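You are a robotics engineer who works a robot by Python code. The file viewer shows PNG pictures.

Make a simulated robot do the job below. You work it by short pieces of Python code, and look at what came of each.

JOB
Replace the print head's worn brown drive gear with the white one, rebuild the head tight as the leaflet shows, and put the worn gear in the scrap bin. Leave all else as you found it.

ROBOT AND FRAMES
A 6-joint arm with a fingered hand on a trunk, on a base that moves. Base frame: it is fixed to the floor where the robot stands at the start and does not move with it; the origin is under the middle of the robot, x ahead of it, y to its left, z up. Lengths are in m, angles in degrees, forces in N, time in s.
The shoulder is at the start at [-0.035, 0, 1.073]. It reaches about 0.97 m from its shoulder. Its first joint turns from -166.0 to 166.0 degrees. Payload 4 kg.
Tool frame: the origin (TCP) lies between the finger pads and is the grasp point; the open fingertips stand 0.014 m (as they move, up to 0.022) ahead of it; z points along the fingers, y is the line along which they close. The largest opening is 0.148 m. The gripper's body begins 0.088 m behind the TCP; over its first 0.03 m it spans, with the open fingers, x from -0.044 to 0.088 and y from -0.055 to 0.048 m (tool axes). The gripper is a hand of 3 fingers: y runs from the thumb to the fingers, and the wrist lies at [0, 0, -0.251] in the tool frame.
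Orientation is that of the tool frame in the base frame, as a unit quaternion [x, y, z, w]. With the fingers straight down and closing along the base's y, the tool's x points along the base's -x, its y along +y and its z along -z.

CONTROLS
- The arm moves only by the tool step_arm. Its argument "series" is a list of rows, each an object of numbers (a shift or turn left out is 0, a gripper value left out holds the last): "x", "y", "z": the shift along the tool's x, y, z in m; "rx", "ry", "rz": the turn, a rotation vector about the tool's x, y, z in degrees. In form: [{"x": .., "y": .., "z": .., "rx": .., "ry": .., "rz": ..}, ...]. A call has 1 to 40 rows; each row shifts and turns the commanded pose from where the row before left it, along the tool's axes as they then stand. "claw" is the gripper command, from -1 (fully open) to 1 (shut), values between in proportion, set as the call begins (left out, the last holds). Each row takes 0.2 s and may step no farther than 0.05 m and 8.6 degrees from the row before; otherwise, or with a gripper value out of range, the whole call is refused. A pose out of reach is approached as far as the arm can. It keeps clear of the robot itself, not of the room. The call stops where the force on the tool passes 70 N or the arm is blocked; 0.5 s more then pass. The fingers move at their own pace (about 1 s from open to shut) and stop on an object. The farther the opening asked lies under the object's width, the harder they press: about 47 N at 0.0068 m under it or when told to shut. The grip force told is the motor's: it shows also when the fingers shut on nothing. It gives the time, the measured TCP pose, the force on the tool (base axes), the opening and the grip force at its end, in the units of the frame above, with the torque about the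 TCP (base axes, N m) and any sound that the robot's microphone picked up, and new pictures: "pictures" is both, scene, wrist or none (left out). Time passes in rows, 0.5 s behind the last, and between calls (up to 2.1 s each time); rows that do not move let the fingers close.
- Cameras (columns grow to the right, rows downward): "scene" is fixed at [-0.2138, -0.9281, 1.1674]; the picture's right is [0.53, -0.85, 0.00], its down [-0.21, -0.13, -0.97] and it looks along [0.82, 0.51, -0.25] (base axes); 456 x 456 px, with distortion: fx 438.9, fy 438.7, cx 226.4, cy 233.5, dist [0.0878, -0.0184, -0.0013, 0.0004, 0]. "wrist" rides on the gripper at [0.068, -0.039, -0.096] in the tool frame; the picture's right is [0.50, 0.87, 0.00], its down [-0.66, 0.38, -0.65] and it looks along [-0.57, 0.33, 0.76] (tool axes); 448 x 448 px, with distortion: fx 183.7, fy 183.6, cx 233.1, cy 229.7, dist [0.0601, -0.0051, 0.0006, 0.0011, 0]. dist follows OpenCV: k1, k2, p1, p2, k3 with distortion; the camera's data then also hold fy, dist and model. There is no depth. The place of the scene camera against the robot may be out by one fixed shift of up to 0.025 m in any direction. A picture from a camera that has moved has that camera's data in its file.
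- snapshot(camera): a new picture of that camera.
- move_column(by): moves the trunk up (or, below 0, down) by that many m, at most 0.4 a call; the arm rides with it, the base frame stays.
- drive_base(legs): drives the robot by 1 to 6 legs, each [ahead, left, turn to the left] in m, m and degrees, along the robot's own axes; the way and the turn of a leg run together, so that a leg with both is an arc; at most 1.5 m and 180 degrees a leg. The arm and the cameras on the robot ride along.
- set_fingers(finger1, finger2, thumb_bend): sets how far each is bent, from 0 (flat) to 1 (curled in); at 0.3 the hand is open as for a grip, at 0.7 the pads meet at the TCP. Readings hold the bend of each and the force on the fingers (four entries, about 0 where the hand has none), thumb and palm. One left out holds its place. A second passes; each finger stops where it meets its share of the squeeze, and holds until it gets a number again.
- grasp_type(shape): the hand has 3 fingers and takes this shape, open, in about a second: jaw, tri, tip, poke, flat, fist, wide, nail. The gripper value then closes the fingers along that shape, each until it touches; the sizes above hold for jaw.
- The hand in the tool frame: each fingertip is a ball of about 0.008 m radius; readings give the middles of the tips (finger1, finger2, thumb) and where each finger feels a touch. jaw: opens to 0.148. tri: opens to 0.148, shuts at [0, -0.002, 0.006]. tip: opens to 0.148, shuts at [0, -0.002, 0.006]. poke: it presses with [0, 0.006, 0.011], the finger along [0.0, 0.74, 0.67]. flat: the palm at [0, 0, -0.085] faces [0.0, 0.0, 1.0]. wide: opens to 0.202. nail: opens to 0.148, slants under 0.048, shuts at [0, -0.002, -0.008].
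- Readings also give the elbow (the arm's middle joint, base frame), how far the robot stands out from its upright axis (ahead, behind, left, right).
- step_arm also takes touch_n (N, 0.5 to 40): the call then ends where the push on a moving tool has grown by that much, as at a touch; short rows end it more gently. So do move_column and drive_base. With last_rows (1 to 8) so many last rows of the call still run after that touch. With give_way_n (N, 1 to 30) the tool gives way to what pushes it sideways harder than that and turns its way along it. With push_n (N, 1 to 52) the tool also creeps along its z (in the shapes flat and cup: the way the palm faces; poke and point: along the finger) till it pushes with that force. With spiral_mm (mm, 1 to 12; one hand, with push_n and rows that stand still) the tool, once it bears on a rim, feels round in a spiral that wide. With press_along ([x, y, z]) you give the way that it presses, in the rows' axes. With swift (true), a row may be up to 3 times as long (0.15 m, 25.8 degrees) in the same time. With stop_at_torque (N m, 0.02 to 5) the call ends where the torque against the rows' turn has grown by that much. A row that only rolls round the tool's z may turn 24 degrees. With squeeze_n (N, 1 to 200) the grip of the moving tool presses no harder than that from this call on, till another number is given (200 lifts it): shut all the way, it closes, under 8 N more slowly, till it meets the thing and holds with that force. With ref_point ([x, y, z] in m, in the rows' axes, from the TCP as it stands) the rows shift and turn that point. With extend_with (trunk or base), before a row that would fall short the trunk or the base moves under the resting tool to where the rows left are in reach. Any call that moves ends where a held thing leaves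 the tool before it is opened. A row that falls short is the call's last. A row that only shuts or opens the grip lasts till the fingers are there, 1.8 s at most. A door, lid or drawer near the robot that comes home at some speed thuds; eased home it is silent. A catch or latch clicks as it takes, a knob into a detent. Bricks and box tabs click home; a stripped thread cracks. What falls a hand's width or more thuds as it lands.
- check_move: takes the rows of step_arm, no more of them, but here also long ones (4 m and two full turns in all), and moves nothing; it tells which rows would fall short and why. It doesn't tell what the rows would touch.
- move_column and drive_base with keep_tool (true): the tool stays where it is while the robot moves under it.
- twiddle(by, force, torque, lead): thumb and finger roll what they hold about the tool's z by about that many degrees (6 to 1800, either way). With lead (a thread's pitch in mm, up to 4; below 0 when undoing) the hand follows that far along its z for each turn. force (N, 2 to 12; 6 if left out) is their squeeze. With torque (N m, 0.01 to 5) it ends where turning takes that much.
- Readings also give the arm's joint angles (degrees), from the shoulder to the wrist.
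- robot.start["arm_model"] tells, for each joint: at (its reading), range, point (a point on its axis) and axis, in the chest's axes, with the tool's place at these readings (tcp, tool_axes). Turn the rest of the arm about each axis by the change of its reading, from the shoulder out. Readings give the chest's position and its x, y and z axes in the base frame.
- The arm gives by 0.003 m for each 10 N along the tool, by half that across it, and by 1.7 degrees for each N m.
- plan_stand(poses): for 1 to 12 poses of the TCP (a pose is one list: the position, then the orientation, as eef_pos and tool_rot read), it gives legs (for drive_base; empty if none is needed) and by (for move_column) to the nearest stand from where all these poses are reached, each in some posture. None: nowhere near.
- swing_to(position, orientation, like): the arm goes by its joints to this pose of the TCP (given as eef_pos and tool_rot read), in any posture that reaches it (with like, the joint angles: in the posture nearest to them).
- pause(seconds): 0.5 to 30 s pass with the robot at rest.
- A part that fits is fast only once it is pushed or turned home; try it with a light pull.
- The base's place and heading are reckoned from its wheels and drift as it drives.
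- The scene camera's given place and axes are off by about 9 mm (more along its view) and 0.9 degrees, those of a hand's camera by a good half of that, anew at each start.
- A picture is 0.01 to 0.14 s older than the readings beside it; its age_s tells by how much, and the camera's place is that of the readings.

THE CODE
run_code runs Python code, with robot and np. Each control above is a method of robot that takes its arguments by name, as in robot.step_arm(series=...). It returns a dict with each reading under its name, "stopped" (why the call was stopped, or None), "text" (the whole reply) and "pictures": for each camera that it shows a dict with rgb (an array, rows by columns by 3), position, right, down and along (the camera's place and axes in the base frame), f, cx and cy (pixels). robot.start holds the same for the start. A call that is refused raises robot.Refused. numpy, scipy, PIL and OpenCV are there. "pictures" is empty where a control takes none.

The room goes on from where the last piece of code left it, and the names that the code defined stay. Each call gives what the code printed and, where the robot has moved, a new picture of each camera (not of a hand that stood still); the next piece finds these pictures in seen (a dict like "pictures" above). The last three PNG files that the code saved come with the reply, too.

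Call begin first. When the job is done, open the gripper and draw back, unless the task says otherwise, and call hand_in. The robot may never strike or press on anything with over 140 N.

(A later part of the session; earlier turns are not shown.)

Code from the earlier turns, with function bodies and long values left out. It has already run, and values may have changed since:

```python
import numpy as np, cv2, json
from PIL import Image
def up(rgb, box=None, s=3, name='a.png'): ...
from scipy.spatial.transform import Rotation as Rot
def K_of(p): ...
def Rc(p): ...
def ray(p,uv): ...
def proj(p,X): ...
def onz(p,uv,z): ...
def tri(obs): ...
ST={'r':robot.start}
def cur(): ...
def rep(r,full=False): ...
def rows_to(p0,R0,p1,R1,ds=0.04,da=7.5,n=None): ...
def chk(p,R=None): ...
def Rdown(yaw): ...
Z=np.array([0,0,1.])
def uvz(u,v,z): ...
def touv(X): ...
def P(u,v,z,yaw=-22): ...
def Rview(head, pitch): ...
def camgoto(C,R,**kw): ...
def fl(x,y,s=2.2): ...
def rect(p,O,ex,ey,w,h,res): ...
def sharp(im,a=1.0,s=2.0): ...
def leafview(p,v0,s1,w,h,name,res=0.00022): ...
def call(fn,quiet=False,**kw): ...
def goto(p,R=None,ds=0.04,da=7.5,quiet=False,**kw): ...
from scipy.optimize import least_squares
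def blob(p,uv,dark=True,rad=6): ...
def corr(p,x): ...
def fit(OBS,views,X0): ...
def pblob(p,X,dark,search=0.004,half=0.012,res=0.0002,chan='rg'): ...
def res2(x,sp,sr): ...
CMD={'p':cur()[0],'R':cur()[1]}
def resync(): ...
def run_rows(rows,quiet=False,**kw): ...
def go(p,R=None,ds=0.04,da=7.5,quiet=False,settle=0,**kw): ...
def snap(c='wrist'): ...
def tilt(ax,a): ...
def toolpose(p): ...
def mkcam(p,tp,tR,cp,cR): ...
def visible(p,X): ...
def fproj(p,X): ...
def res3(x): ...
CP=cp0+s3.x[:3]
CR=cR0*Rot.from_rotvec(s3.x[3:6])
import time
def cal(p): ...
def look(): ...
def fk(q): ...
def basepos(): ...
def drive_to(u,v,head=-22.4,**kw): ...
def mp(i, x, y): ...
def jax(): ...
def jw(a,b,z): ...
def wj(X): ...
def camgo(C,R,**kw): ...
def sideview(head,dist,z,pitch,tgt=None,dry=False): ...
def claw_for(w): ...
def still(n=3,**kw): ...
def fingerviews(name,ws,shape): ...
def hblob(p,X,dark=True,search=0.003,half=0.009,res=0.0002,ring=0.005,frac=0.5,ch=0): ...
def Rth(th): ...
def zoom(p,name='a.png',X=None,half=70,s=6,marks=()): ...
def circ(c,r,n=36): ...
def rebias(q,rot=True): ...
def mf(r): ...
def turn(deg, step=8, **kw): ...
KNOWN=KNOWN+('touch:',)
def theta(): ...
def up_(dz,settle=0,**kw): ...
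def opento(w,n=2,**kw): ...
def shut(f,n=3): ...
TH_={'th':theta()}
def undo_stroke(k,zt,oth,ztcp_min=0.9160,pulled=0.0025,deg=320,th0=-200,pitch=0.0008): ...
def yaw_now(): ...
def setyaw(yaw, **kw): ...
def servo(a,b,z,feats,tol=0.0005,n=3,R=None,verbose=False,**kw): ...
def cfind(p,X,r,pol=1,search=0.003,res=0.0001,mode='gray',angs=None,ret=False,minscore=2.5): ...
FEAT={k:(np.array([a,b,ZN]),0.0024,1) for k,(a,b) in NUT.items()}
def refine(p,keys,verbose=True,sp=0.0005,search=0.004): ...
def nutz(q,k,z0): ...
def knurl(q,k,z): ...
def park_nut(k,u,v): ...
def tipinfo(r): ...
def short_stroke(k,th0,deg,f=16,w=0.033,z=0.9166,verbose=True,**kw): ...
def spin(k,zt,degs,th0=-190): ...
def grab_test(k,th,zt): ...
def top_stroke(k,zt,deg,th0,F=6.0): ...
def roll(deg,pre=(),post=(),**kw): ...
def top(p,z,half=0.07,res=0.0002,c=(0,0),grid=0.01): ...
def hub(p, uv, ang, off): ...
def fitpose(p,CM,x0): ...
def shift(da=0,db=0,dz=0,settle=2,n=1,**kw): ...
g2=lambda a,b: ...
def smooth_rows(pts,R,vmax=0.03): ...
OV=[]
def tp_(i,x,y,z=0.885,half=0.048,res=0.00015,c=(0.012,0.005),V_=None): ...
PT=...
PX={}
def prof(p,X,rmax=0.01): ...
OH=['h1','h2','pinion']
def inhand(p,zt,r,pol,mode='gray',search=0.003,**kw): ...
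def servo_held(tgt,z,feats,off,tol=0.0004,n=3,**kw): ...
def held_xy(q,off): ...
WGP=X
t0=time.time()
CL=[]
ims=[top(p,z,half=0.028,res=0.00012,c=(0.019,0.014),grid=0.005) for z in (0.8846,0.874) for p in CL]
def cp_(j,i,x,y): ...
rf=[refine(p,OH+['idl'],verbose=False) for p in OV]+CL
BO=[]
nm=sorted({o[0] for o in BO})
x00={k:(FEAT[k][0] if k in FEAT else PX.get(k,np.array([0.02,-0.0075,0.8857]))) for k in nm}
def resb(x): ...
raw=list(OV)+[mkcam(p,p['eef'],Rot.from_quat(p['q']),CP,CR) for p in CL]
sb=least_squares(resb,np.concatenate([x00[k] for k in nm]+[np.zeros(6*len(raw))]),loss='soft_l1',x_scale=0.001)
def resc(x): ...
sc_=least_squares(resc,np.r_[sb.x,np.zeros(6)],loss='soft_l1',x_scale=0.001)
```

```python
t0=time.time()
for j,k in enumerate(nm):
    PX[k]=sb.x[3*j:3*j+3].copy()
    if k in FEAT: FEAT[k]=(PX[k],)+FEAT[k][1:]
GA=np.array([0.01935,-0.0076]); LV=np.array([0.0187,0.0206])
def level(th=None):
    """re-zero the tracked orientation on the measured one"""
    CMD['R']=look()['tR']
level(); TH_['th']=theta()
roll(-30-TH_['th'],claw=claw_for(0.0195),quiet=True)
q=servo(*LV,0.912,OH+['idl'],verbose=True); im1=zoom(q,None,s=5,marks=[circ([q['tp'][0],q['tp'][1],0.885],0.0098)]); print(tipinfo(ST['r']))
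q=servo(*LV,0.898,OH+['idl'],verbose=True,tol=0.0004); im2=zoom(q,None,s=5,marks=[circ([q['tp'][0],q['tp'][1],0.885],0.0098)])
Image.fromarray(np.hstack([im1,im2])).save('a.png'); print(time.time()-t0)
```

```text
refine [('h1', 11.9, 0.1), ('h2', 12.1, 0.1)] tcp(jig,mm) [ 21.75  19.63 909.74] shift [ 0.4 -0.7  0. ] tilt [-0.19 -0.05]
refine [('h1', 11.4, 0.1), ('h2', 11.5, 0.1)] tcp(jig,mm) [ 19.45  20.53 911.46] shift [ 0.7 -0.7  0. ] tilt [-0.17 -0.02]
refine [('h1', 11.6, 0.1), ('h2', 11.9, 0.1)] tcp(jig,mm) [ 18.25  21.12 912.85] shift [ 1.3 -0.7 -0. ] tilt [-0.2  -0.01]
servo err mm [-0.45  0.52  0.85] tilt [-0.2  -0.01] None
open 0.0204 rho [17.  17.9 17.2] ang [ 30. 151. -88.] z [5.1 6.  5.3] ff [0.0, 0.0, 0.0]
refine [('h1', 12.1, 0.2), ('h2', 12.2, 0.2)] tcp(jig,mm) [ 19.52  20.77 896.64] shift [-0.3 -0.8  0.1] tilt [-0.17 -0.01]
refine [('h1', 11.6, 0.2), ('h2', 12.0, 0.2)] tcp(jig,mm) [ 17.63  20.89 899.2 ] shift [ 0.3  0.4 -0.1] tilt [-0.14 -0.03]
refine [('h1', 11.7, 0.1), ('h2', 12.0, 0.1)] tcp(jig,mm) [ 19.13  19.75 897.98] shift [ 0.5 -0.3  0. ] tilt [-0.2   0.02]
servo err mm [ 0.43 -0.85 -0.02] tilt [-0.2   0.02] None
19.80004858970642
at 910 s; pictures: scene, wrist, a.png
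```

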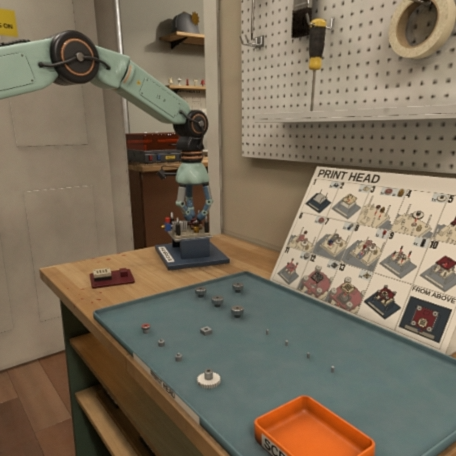

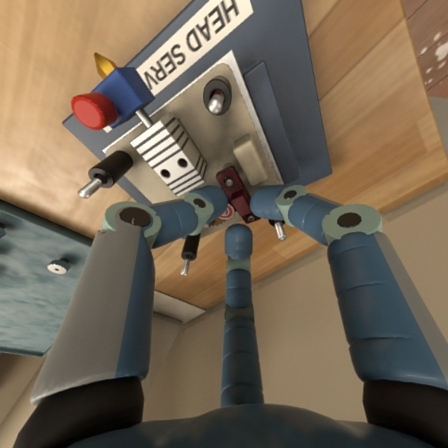

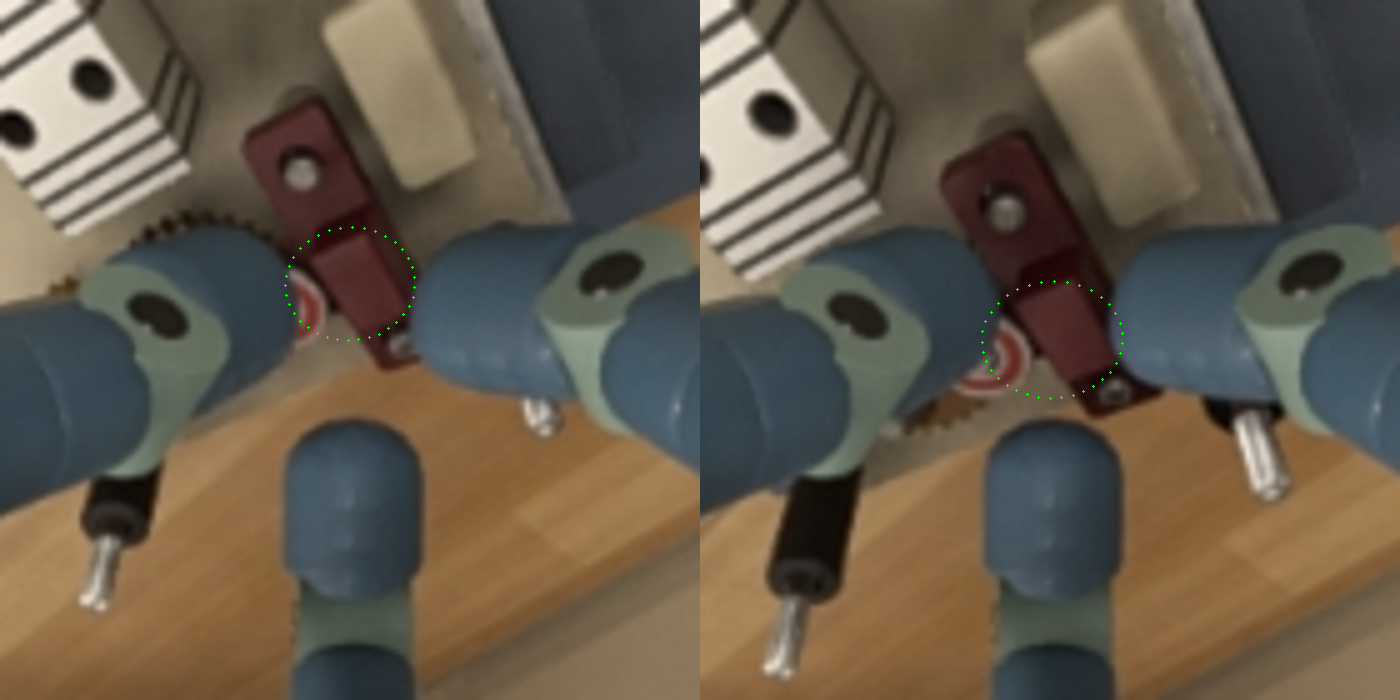

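```python
t0=time.time()
def servo(a,b,z,feats,tol=0.0005,n=3,R=None,verbose=False,gain=0.7,**kw):
    for i in range(n):
        r=go(jw(a,b,z),R if R is not None else Rth(TH_['th']),quiet=True,settle=2,**kw)
        q=refine(look(),feats,verbose=verbose); e=wj(q['tp'])-[a,b,z]
        g=1.0 if (r['stopped'] or np.linalg.norm(e)>0.002) else gain
        CMD['p']=CMD['p']+g*(q['tp']-CMD['p'])
        if r['stopped'] or (np.hypot(*e[:2])<tol and abs(e[2])<1.5*tol): break
    print('servo err mm',(e*1000).round(2),'tilt',np.degrees(q['tR'].apply([0,0,1])[:2]).round(2),'nf',q['nf'],'TOUCH' if r['stopped'] else '')
    return q
KNOWN=KNOWN+('stopped in row',)
q=servo(*LV,0.8935,OH,n=2,touch_n=1.5,ds=0.002,verbose=True); print(tipinfo(ST['r']),mf(ST['r']))
q=servo(*LV,0.890,OH,n=1,touch_n=1.5,ds=0.001,verbose=True); r=ST['r']; print(tipinfo(r),mf(r),r.get('touch'))
im1=zoom(q,None,s=5); Image.fromarray(im1).save('a.png'); print(time.time()-t0)
```

```text
refine [('h1', 11.8, 0.1), ('h2', 12.1, 0.2)] tcp(jig,mm) [ 18.39  20.83 894.28] shift [ 0.   0.4 -0.1] tilt [-0.2   0.02]
refine [('h1', 12.0, 0.2), ('h2', 12.2, 0.2)] tcp(jig,mm) [ 18.34  21.   893.49] shift [ 0.1 -0.8  0. ] tilt [-0.17 -0.  ]
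servo err mm [-0.36  0.4  -0.01] tilt [-0.17 -0.  ] nf 2 
open 0.0204 rho [17.  17.9 17.2] ang [ 30. 151. -88.] z [5.1 6.  5.3] ff [0.0, 0.1, 0.1] [ 0.07  0.35 -0.15]
refine [('h1', 12.0, 0.2), ('h2', 12.3, 0.2)] tcp(jig,mm) [ 18.51  20.42 890.34] shift [0.1 0.  0. ] tilt [-0.14  0.  ]
servo err mm [-0.19 -0.18  0.34] tilt [-0.14  0.  ] nf 2 TOUCH
open 0.0208 rho [17.3 17.9 18.3] ang [ 33. 151. -89.] z [6.2 6.  6.4] ff [1.2, 0.0, 0.1] [0.5  0.06 1.62] [[0.0157, 0.0046, 0.0151], None, None]
11.76328182220459
at 914 s; pictures: scene, wrist, a.png
```

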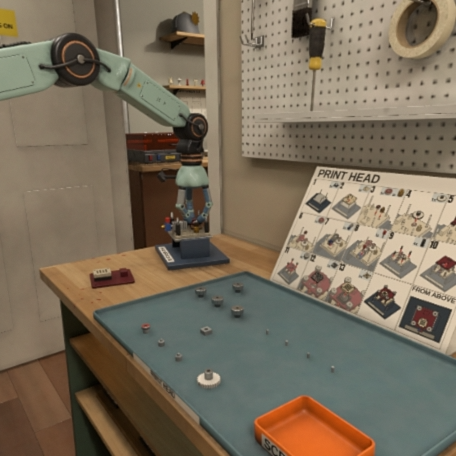

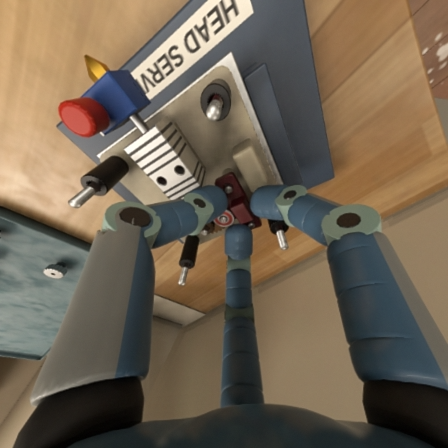

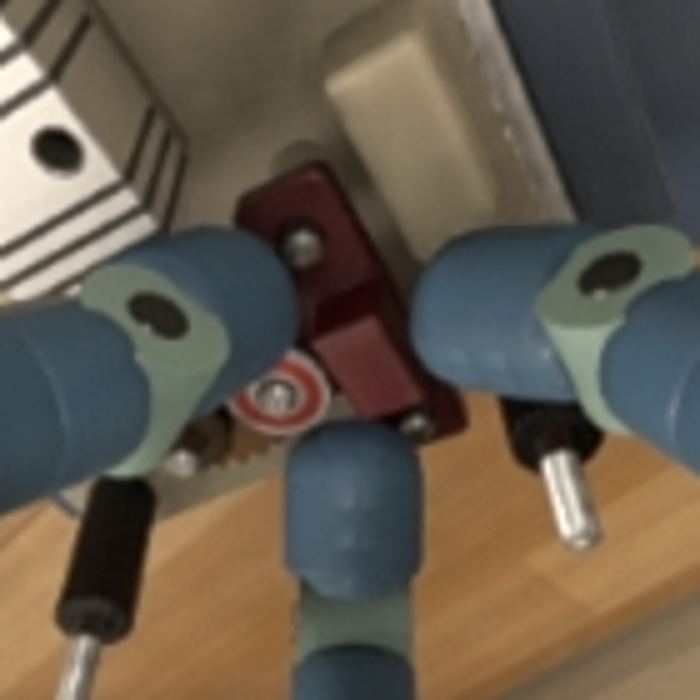

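```python
t0=time.time()
shift(dz=0.0004,settle=0)
r=shut(2.5,4); print(tipinfo(r),mf(r)); q=refine(look(),OH); REF_LV=q
def touches(q,r): return [None if t is None else (wj(q['tp']+q['tR'].apply(t))*1000).round(1) for t in r.get('touch',[])]
print(r.get('touch'),touches(q,r)); zoom(q,'a.png',s=7); print(time.time()-t0)
```

```text
open 0.0147 rho [14.6 13.7 13.7] ang [ 26. 153. -87.] z [4.4 5.2 6. ] ff [2.4, 1.9, 1.6] [0.19 0.21 1.13]
refine [('h1', 11.8, 0.2), ('h2', 12.1, 0.2)] tcp(jig,mm) [ 18.62  20.54 890.1 ] shift [ 0.1 -0.1 -0. ] tilt [-0.14 -0.01]
[[0.0077, 0.0037, 0.0072], [-0.0056, 0.0051, 0.006], [0.0026, -0.0085, 0.0054]] [array([ 17.9,  29. , 882.9]), array([ 25.8,  18.3, 884.1]), array([ 10. ,  18.5, 884.7])]
12.18966293334961
at 916 s; pictures: scene, wrist, a.png
```

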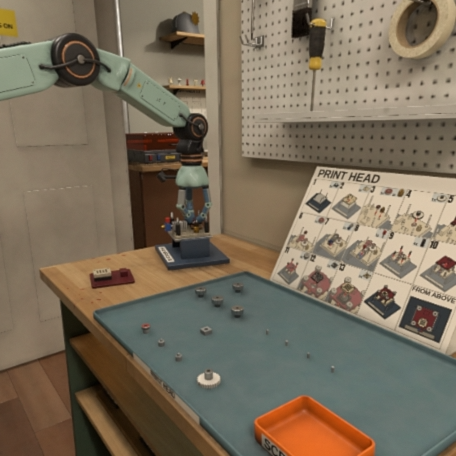

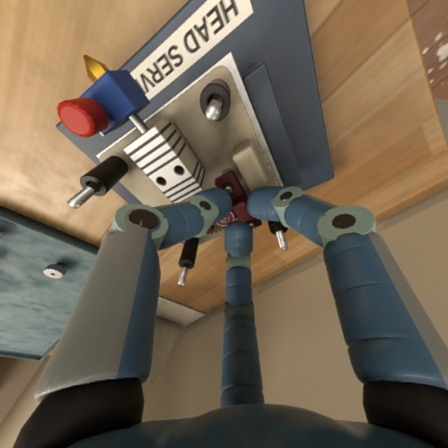

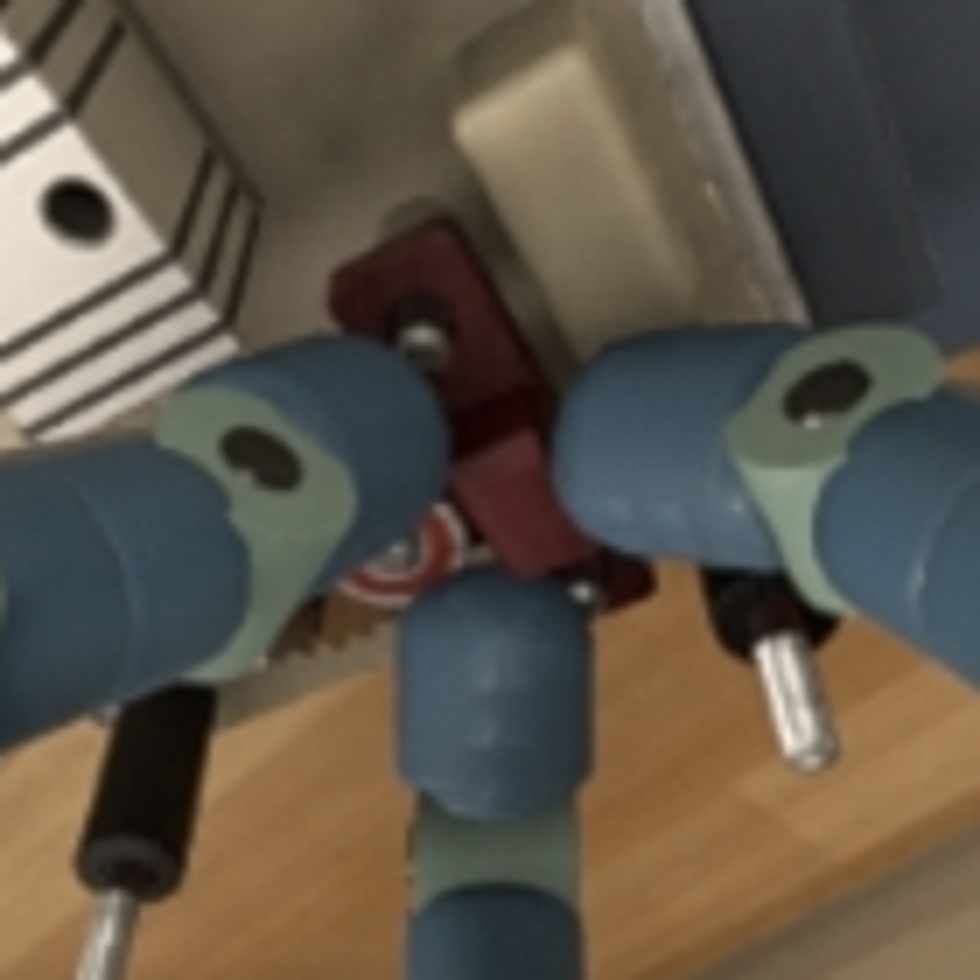

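```python
t0=time.time(); ims=[]
for dz in (0.002,0.002,0.003):
    r=shift(dz=dz,n=2); q=refine(look(),OH,verbose=False); print(mf(r),tipinfo(r),r.get('touch'),(wj(q['tp'])*1000).round(1)); ims.append(zoom(q,None,half=45,s=5))
    if mf(r)[2]<-1.5: break
Image.fromarray(np.hstack(ims)).save('a.png'); print(time.time()-t0)
```

```text
[-0.55 -0.67 -0.06] open 0.0148 rho [14.6 13.7 15.6] ang [ 26. 153. -89.] z [4.4 5.2 5.9] ff [1.9, 1.8, 1.6] [[0.0067, 0.005, 0.0049], [-0.006, 0.0042, 0.0058], [0.0013, -0.0076, 0.0056]] [ 18.7  20.4 891.6]
[ 0.09 -0.22 -0.02] open 0.0148 rho [14.6 13.7 15.6] ang [ 26. 153. -89.] z [4.4 5.2 5.9] ff [1.8, 1.9, 1.5] [[0.0071, 0.0039, 0.006], [-0.0062, 0.0051, 0.0062], [0.0019, -0.0079, 0.0062]] [ 18.7  20.6 894.2]
[-0.06  0.1  -0.2 ] open 0.0148 rho [14.6 13.7 15.6] ang [ 26. 153. -89.] z [4.4 5.2 5.9] ff [1.9, 1.8, 1.5] [[0.0066, 0.0043, 0.0051], [-0.0052, 0.0056, 0.0058], [0.0017, -0.0074, 0.0066]] [ 18.7  20.9 897.2]
12.083092451095581
at 918 s; pictures: scene, wrist, a.png
```

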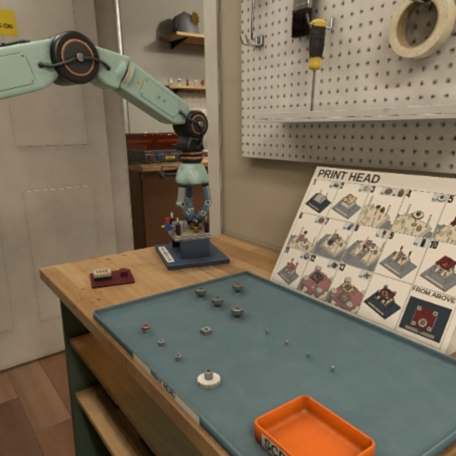

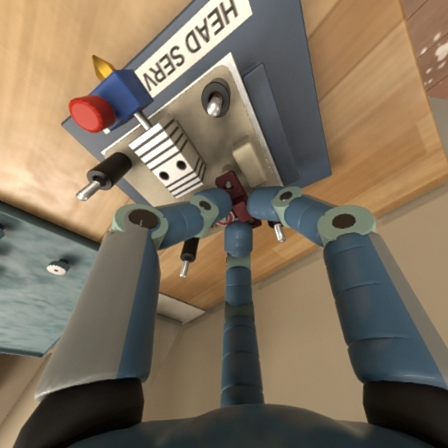

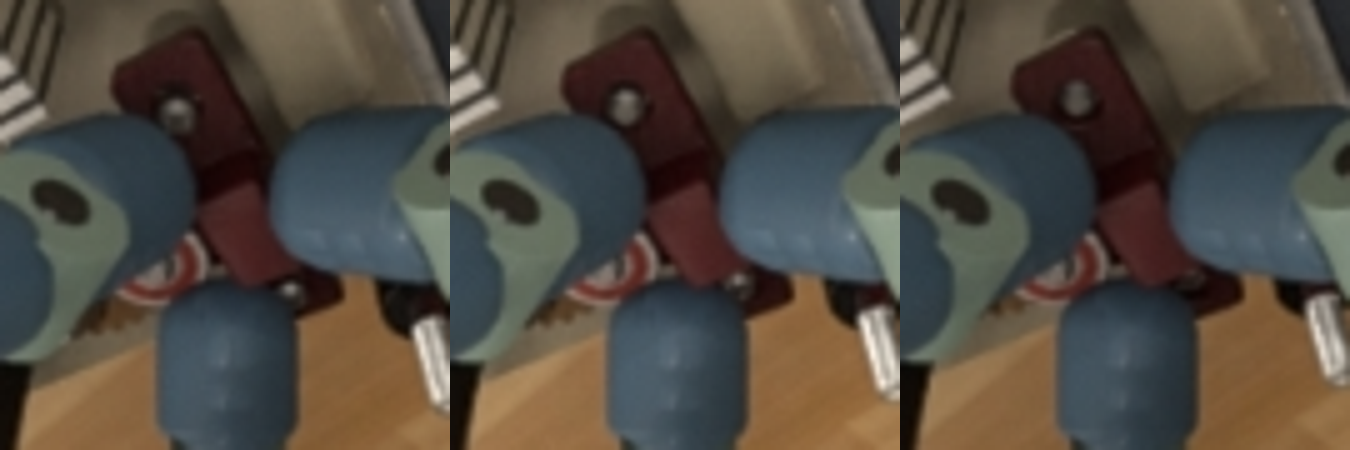

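```python
t0=time.time()
r=shift(dz=0.006,n=3,settle=0); r=shift(dz=0.012,n=2,settle=1); LV_UP=refine(look(),OH); im1=zoom(LV_UP,None,half=55,s=6); print(tipinfo(r))
p0=CMD['p'].copy(); w1=p0.copy(); w1[2]=0.945
r=run_rows(smooth_rows([p0,w1,uvz(0.66,-0.04,0.945),uvz(0.55,-0.185,0.88),uvz(0.55,-0.185,0.816)],CMD['R'],0.025)+[dict(x=0)]); print(tipinfo(r))
p=look(); im2=zoom(p,None,half=55,s=6)
Image.fromarray(np.hstack([im1,im2])).save('a.png'); print(time.time()-t0)
```

```text
refine [('h1', 11.2, 0.2), ('h2', 11.5, 0.2)] tcp(jig,mm) [ 18.08  21.11 915.63] shift [-0.5  0.2 -0. ] tilt [-0.11  0.05]
open 0.0148 rho [14.6 13.9 15.6] ang [ 26. 149. -89.] z [4.4 5.6 5.9] ff [1.9, 1.8, 1.7]
t 926.4 pos [0.4394, -0.3805, 0.8139] F [0.3, 0.5, -0.6] T [0.02, -0.02, 0.02] open 0.0148 gf 2.8 stop None
open 0.0148 rho [14.6 14.3 13.4] ang [ 26. 146. -88.] z [4.4 6.1 5.1] ff [2.1, 1.4, 1.5]
15.836739540100098
at 926 s; pictures: scene, wrist, a.png
```

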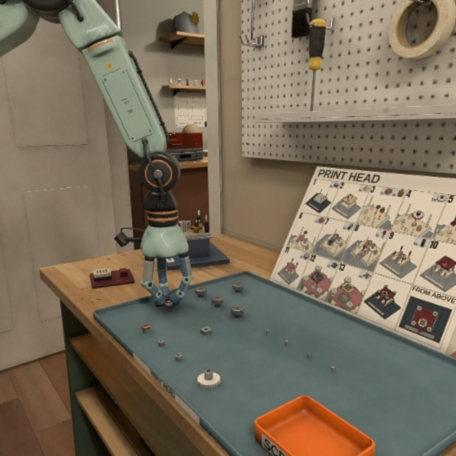

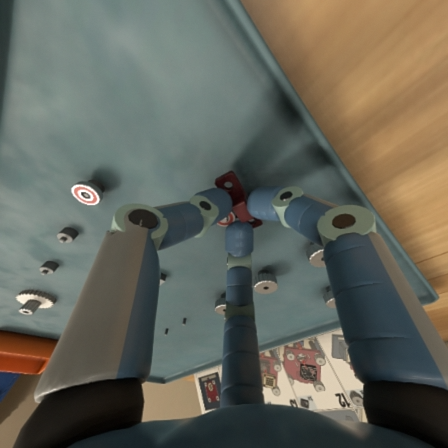

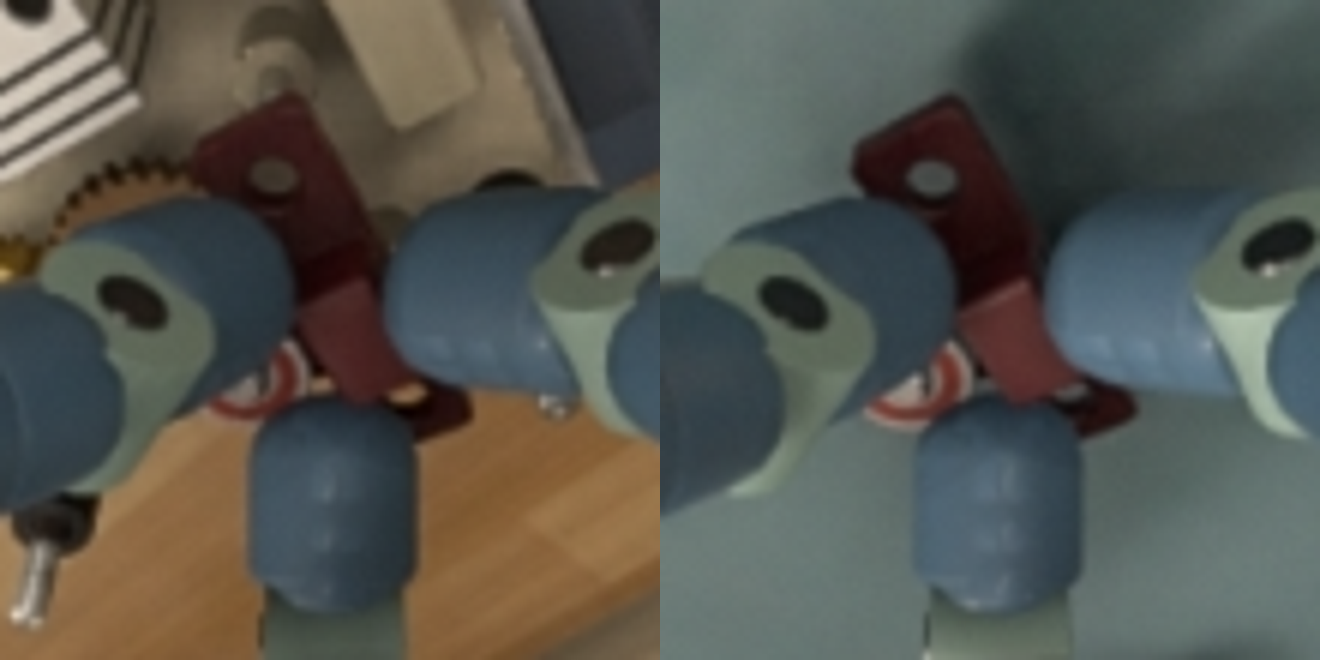

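```python
t0=time.time()
rebias(p,rot=False); go(uvz(0.55,-0.185,0.808),quiet=True,settle=1)
r=run_rows([dict(z=0.0006)]*10,touch_n=1.2); print(r['eef_pos'],tipinfo(r),r.get('touch'))
LV_DOWN=look(); im1=zoom(LV_DOWN,None,half=55,s=6)
if r['stopped']:
    opento(0.022,3); r=run_rows([dict(z=-0.003),dict(z=-0.01),dict(z=-0.012),dict(x=0)],quiet=True); opento(0.06,3)
    LV_PARK=look(); im2=zoom(LV_PARK,None,half=55,s=6,X=uvz(0.55,-0.185,0.79)); Image.fromarray(np.hstack([im1,im2])).save('a.png')
print(time.time()-t0)
```

```text
t 929.7 pos [0.4359, -0.3811, 0.8044] F [-0.3, 0.0, 0.2] T [-0.02, 0.02, 0.0] open 0.0146 gf 2.1 stop stopped in row 10: the force on the tool changed by as much as was asked; the commanded pose now lies on the row's line, as far along as the tool got
[0.4359, -0.3811, 0.8044] open 0.0146 rho [15.  14.3 13.4] ang [ 30. 146. -88.] z [6.1 6.1 5.1] ff [2.2, 1.6, 1.4] [[0.0067, 0.0035, 0.006], [-0.0061, 0.0068, 0.006], [0.0027, -0.008, 0.0065]]
14.824148893356323
at 933 s; pictures: scene, wrist, a.png
```

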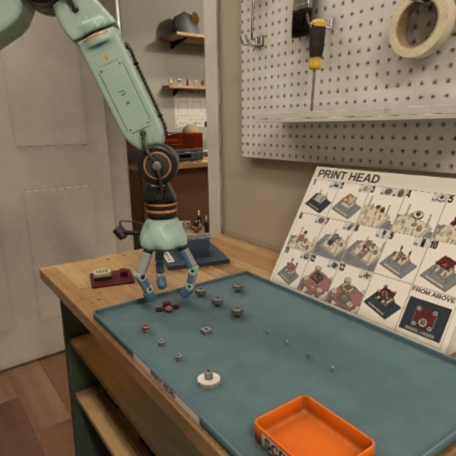

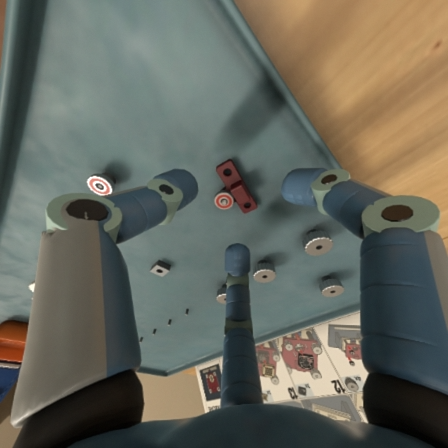

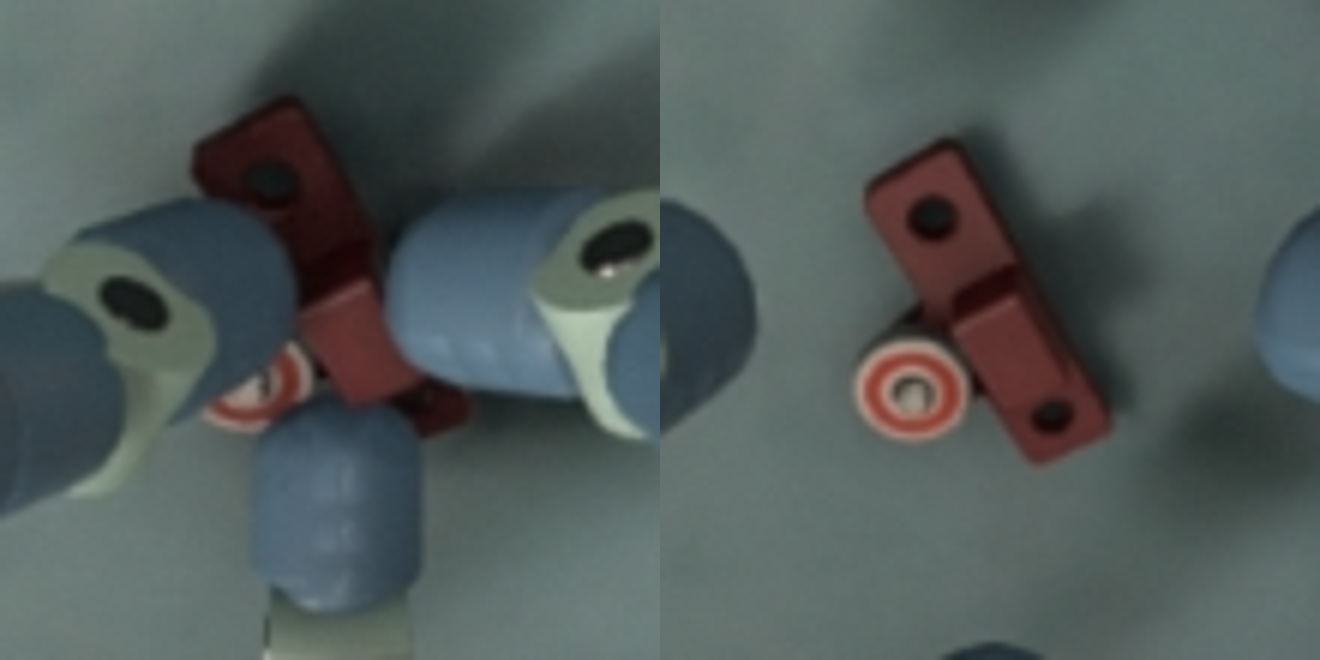

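```python
t0=time.time()
r=run_rows(smooth_rows([CMD['p'],uvz(0.55,-0.185,0.94),jw(GA[0],GA[1],0.945)],CMD['R'],0.045),quiet=True,claw=-1); TH_['th']=theta()
GV=[]
for th in (90,-28):
    roll(th-TH_['th'],quiet=True); q=servo(*GA,0.925,OH,n=1); GV.append(q)
ims=[top(p,z,half=0.026,res=0.0001,c=(0.017,-0.015),grid=0) for p in GV for z in (0.8665,0.8700)]
Image.fromarray(np.vstack([np.hstack(ims[:2]),np.hstack(ims[2:])])).save('a.png'); zoom(GV[1],'b.png',X=jw(*GA,0.875)); print(time.time()-t0)
```

```text
servo err mm [2.19 1.14 0.52] tilt [-0.1   0.06] nf 3 
servo err mm [-0.75  0.27 -1.09] tilt [0.46 0.17] nf 3 
12.913582801818848
at 941 s; pictures: scene, wrist, a.png, b.png
```

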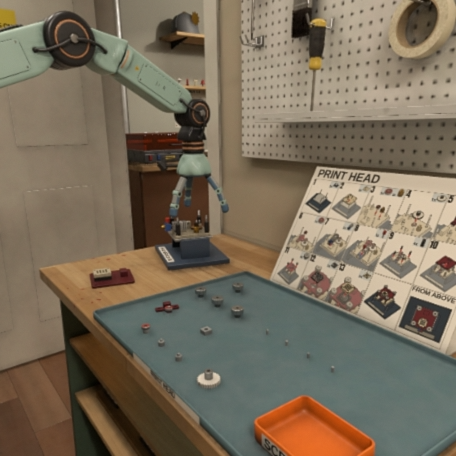

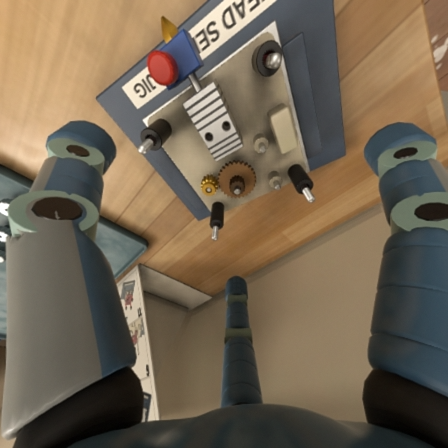

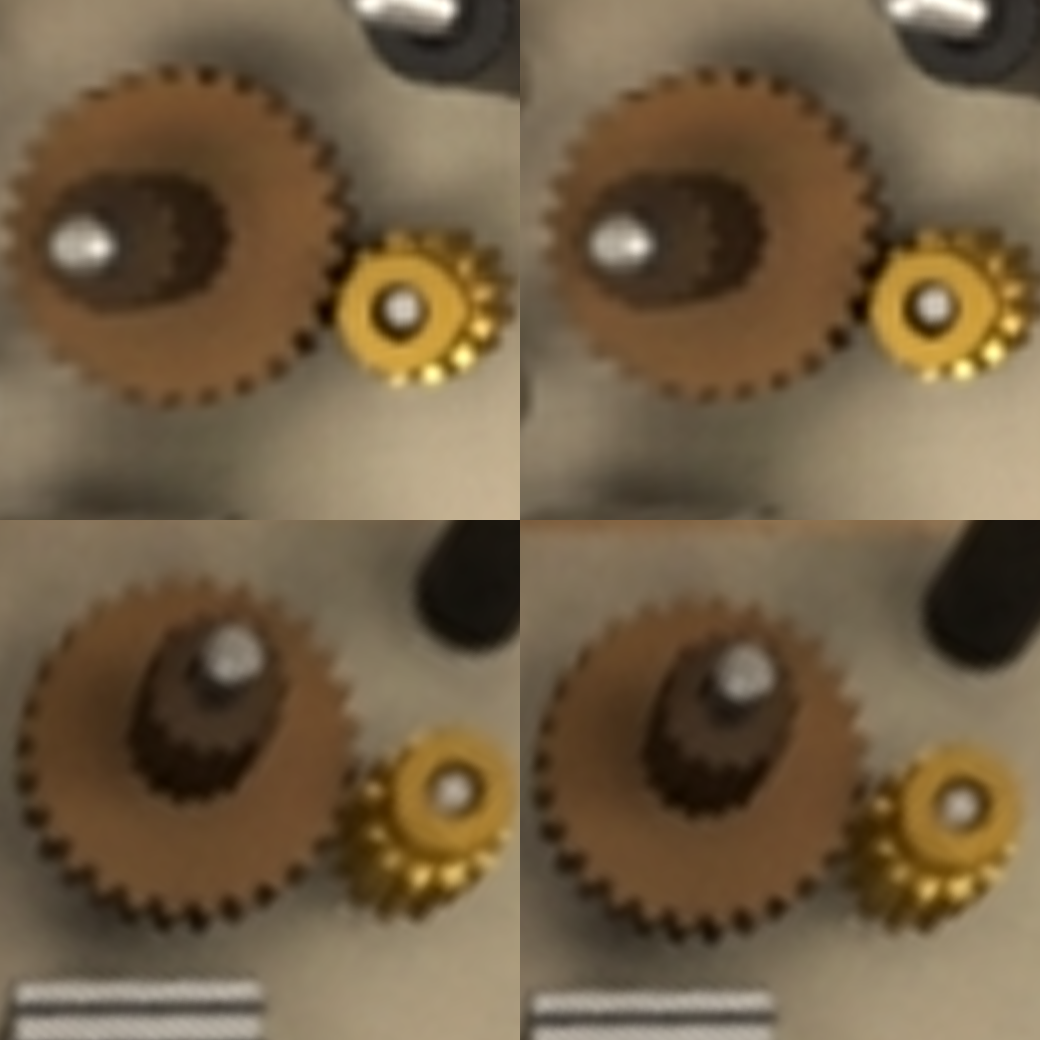

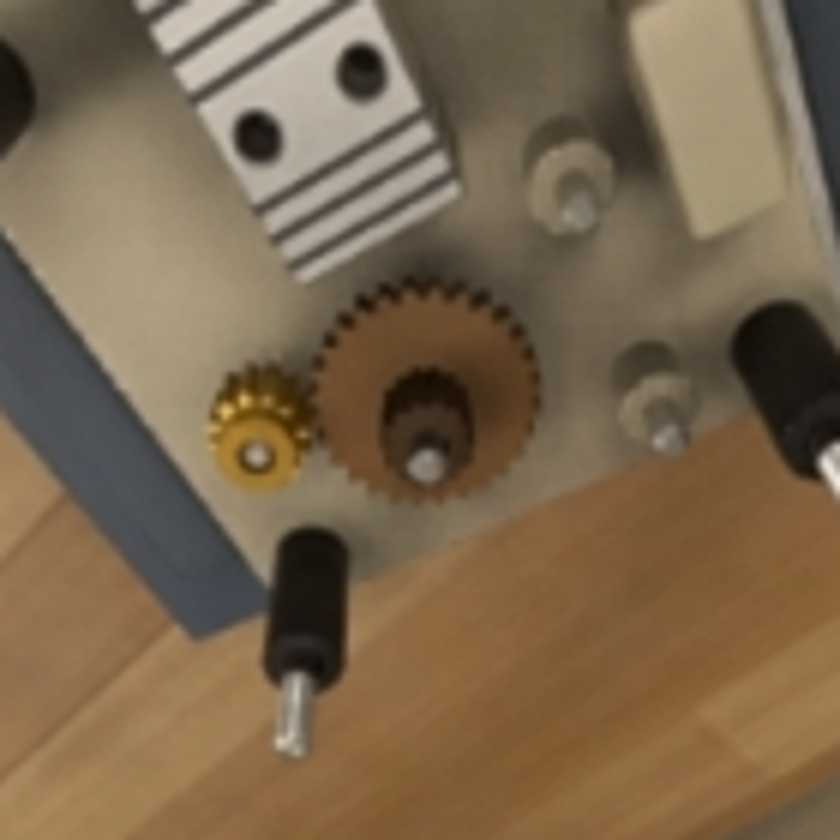

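```python
t0=time.time()
opento(0.019,4); level()
q=servo(*GA,0.897,OH,n=2,verbose=True)
q=servo(*GA,0.8848,OH,n=2,touch_n=1.5,ds=0.002,verbose=True); r=ST['r']; print(tipinfo(r),mf(r),touches(q,r))
r=shut(3.5,4); REF_G=q=refine(look(),OH); print(tipinfo(r),mf(r),touches(q,r)); ims=[zoom(q,None,half=55,s=4)]
for dz in (0.002,0.004):
    r=shift(dz=dz,n=3); q=refine(look(),OH,verbose=False); print(mf(r),tipinfo(r),(wj(q['tp'])*1000).round(1)); ims.append(zoom(q,None,half=55,s=4))
    if mf(r)[2]<-1.5: break
Image.fromarray(np.hstack(ims)).save('a.png'); print(time.time()-t0)
```

```text
refine [('h1', 11.4, 0.1), ('h2', 11.5, 0.1)] tcp(jig,mm) [ 19.73  -8.27 899.02] shift [ 0.3 -0.8 -0. ] tilt [-0.11 -0.07]
refine [('h1', 11.7, 0.1), ('h2', 11.7, 0.1)] tcp(jig,mm) [ 18.03  -6.74 896.75] shift [ 0.5  0.9 -0.1] tilt [-0.12 -0.07]
servo err mm [-1.32  0.86 -0.25] tilt [-0.12 -0.07] nf 2 
refine [('h1', 10.6, 0.2), ('h2', 11.7, 0.2)] tcp(jig,mm) [ 19.13  -8.3  883.15] shift [ 0.1 -1.1 -0.1] tilt [-0.11 -0.05]
servo err mm [-0.22 -0.7  -1.65] tilt [-0.11 -0.05] nf 2 TOUCH
open 0.0199 rho [18.  18.1 17.7] ang [ 31. 148. -91.] z [5.6 5.4 6.5] ff [0.1, 0.0, 0.1] [ 0.14 -0.69  1.96] []
refine [('h1', 11.8, 0.1), ('h2', 12.5, 0.1)] tcp(jig,mm) [ 19.07  -8.15 883.48] shift [ 0.2 -0.9  0. ] tilt [-0.12 -0.05]
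open 0.0097 rho [12.6 13.2 12.9] ang [ 26. 148. -90.] z [5.7 6.2 6.8] ff [3.3, 3.0, 2.6] [0.17 0.22 0.72] [array([ 20.1,  -1.1, 876.8]), array([ 24.7, -12. , 878.1]), array([ 14.6, -12.2, 877.4])]
[-0.09 -0.16 -0.6 ] open 0.0103 rho [12.6 12.8 12.1] ang [ 26. 150. -93.] z [5.7 6.2 5.2] ff [3.1, 3.2, 2.4] [ 19.1  -8.  885.5]
[-0.02 -0.02  0.43] open 0.0103 rho [12.6 12.8 12.1] ang [ 26. 150. -93.] z [5.7 6.2 5.2] ff [3.0, 2.9, 2.4] [ 19.1  -7.8 890.1]
35.781577825546265
at 952 s; pictures: scene, wrist, a.png
```

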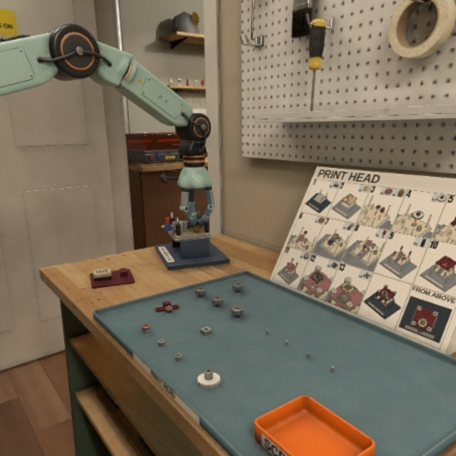

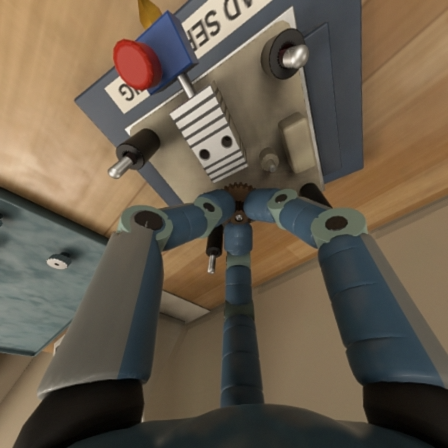

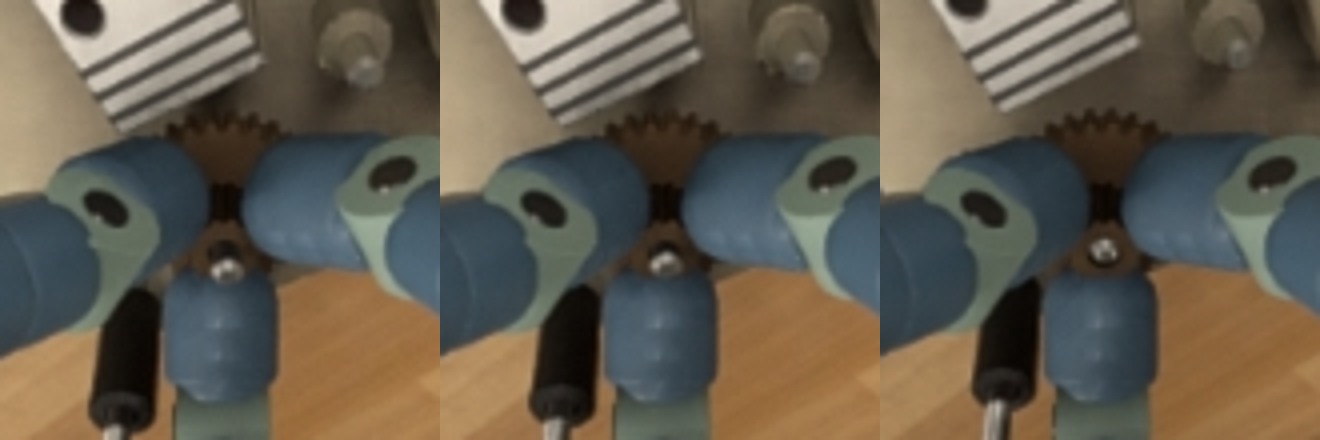

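```python
t0=time.time()
r=run_rows([dict(z=-0.002)]*11+[dict(x=0)],touch_n=2.5); print(mf(r),tipinfo(r))
if not r['stopped']:
    r=shift(dz=0.012,n=2); G_UP=refine(look(),OH); im1=zoom(G_UP,None,half=60,s=5)
    p0=CMD['p'].copy(); w1=p0.copy(); w1[2]=0.955
    r=run_rows(smooth_rows([p0,w1,uvz(0.62,-0.15,0.955),uvz(0.555,-0.40,0.88),uvz(0.555,-0.40,0.814)],CMD['R'],0.035)+[dict(x=0)]); print(tipinfo(r))
    p=look(); im2=zoom(p,None,half=60,s=5); Image.fromarray(np.hstack([im1,im2])).save('a.png')
print(time.time()-t0)
```

```text
t 954.4 pos [0.7749, -0.217, 0.9115] F [0.4, -1.0, -0.1] T [-0.02, 0.0, 0.01] open 0.0102 gf 3.7 stop None
[ 0.95 -0.51 -0.1 ] open 0.0102 rho [12.6 12.8 12.8] ang [ 26. 150. -88.] z [5.7 6.2 5.9] ff [2.6, 2.9, 2.4]
refine [('h1', 11.5, 0.2), ('h2', 11.7, 0.0), ('pinion', 6.2, 0.3)] tcp(jig,mm) [ 19.32  -8.29 922.18] shift [-0.1 -0.1 -0.1] tilt [-0.04 -0.08]
t 961.0 pos [0.3614, -0.581, 0.8147] F [0.3, 1.1, -0.1] T [0.03, -0.03, 0.0] open 0.0113 gf 2.5 stop None
open 0.0113 rho [12.6 12.3 13. ] ang [ 29. 153. -89.] z [5.1 4.4 5.7] ff [2.7, 3.0, 2.7]
22.876986265182495
at 961 s; pictures: scene, wrist, a.png
```

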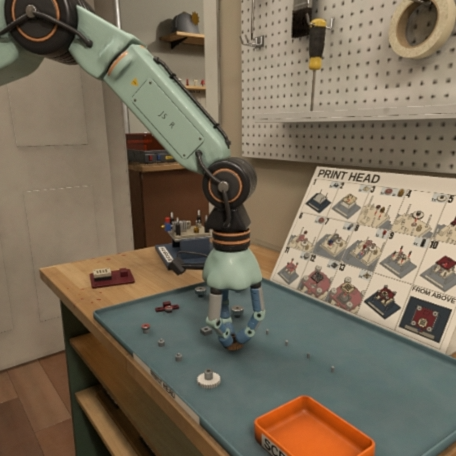

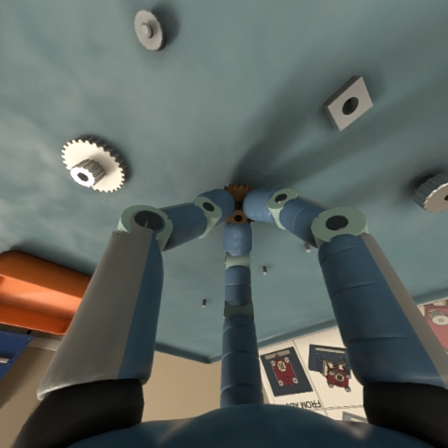

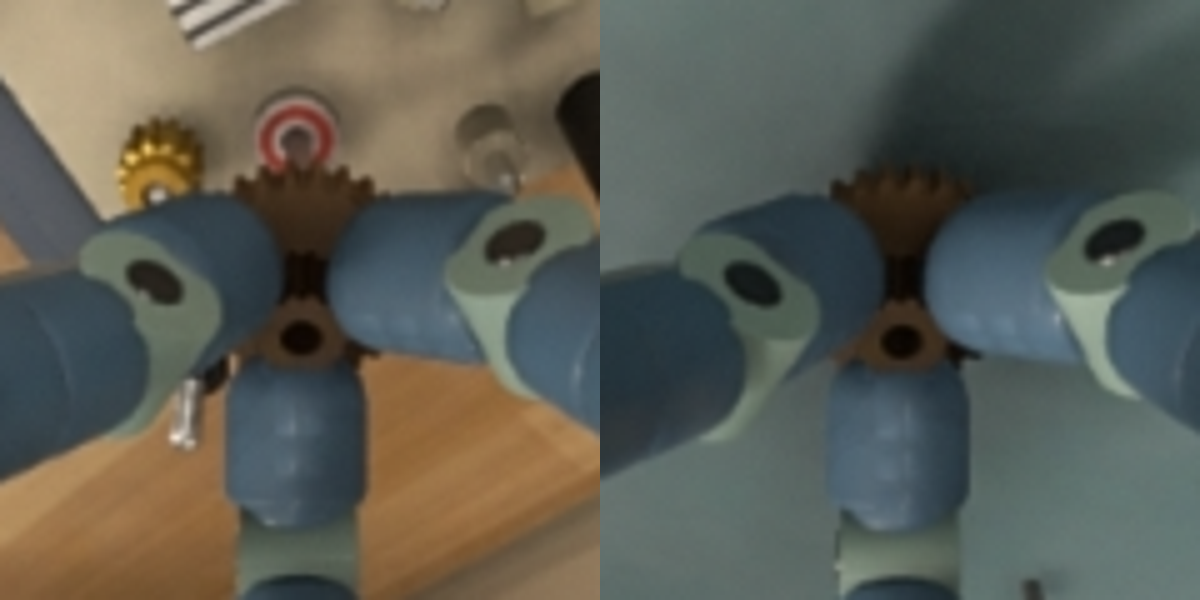

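```python
t0=time.time()
rebias(p,rot=False); go(uvz(0.555,-0.40,0.8085),quiet=True,settle=1)
r=run_rows([dict(z=0.0006)]*12,touch_n=1.3); print(r['eef_pos'],tipinfo(r))
assert r['stopped']
opento(0.026,3); r=run_rows([dict(z=-0.004),dict(z=-0.02),dict(x=0)],quiet=True)
p=look(); OG=cfind(p,uvz(0.555,-0.40,0.802),0.0025,1,search=0.004); print('worn',None if OG is None else touv(OG)); im1=zoom(p,None,half=55,s=5)
WGP[2]=0.802; FEAT['wg']=(wj(WGP),0.0025,1)
TH_['th']=theta()
q=servo(*FEAT['wg'][0][:2],0.826,['wg'],verbose=True); q=servo(*FEAT['wg'][0][:2],0.812,['wg'],n=2,verbose=True)
im2=zoom(q,None,half=55,s=5,marks=[circ([q['tp'][0],q['tp'][1],0.802],0.0065)]); Image.fromarray(np.hstack([im1,im2])).save('a.png'); print(time.time()-t0)
```

```text
t 963.6 pos [0.3596, -0.582, 0.8063] F [-0.4, 0.3, 0.8] T [0.02, 0.02, -0.02] open 0.0114 gf 3.7 stop stopped in row 7: the force on the tool changed by as much as was asked; the commanded pose now lies on the row's line, as far along as the tool got
[0.3596, -0.582, 0.8063] open 0.0114 rho [12.6 12.3 11.7] ang [ 29. 153. -88.] z [5.1 4.4 5.8] ff [2.6, 3.0, 3.0]
worn [ 0.5557 -0.4007  0.802 ]
refine [('wg', 8.9, 0.0)] tcp(jig,mm) [-124.08 -621.4   824.11] shift [0.1 0.  0. ] tilt [ 0.17 -0.01]
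refine [('wg', 8.6, 0.0)] tcp(jig,mm) [-124.87 -622.98  826.84] shift [ 0.1 -0.2  0. ] tilt [ 0.16 -0.06]
refine [('wg', 8.5, 0.0)] tcp(jig,mm) [-125.27 -623.82  826.24] shift [-0.4  0.4 -0.1] tilt [ 0.21 -0.02]
servo err mm [-0.66 -0.45  0.24] tilt [ 0.21 -0.02] nf 1 
refine [('wg', 8.4, 0.0)] tcp(jig,mm) [-124.48 -623.66  811.24] shift [ 0.2  0.3 -0. ] tilt [0.1  0.04]
refine [('wg', 8.8, 0.0)] tcp(jig,mm) [-124.33 -622.77  811.37] shift [1.7 0.2 0. ] tilt [ 0.19 -0.06]
servo err mm [ 0.28  0.61 -0.63] tilt [ 0.19 -0.06] nf 1 
23.745348930358887
at 970 s; pictures: scene, wrist, a.png
```

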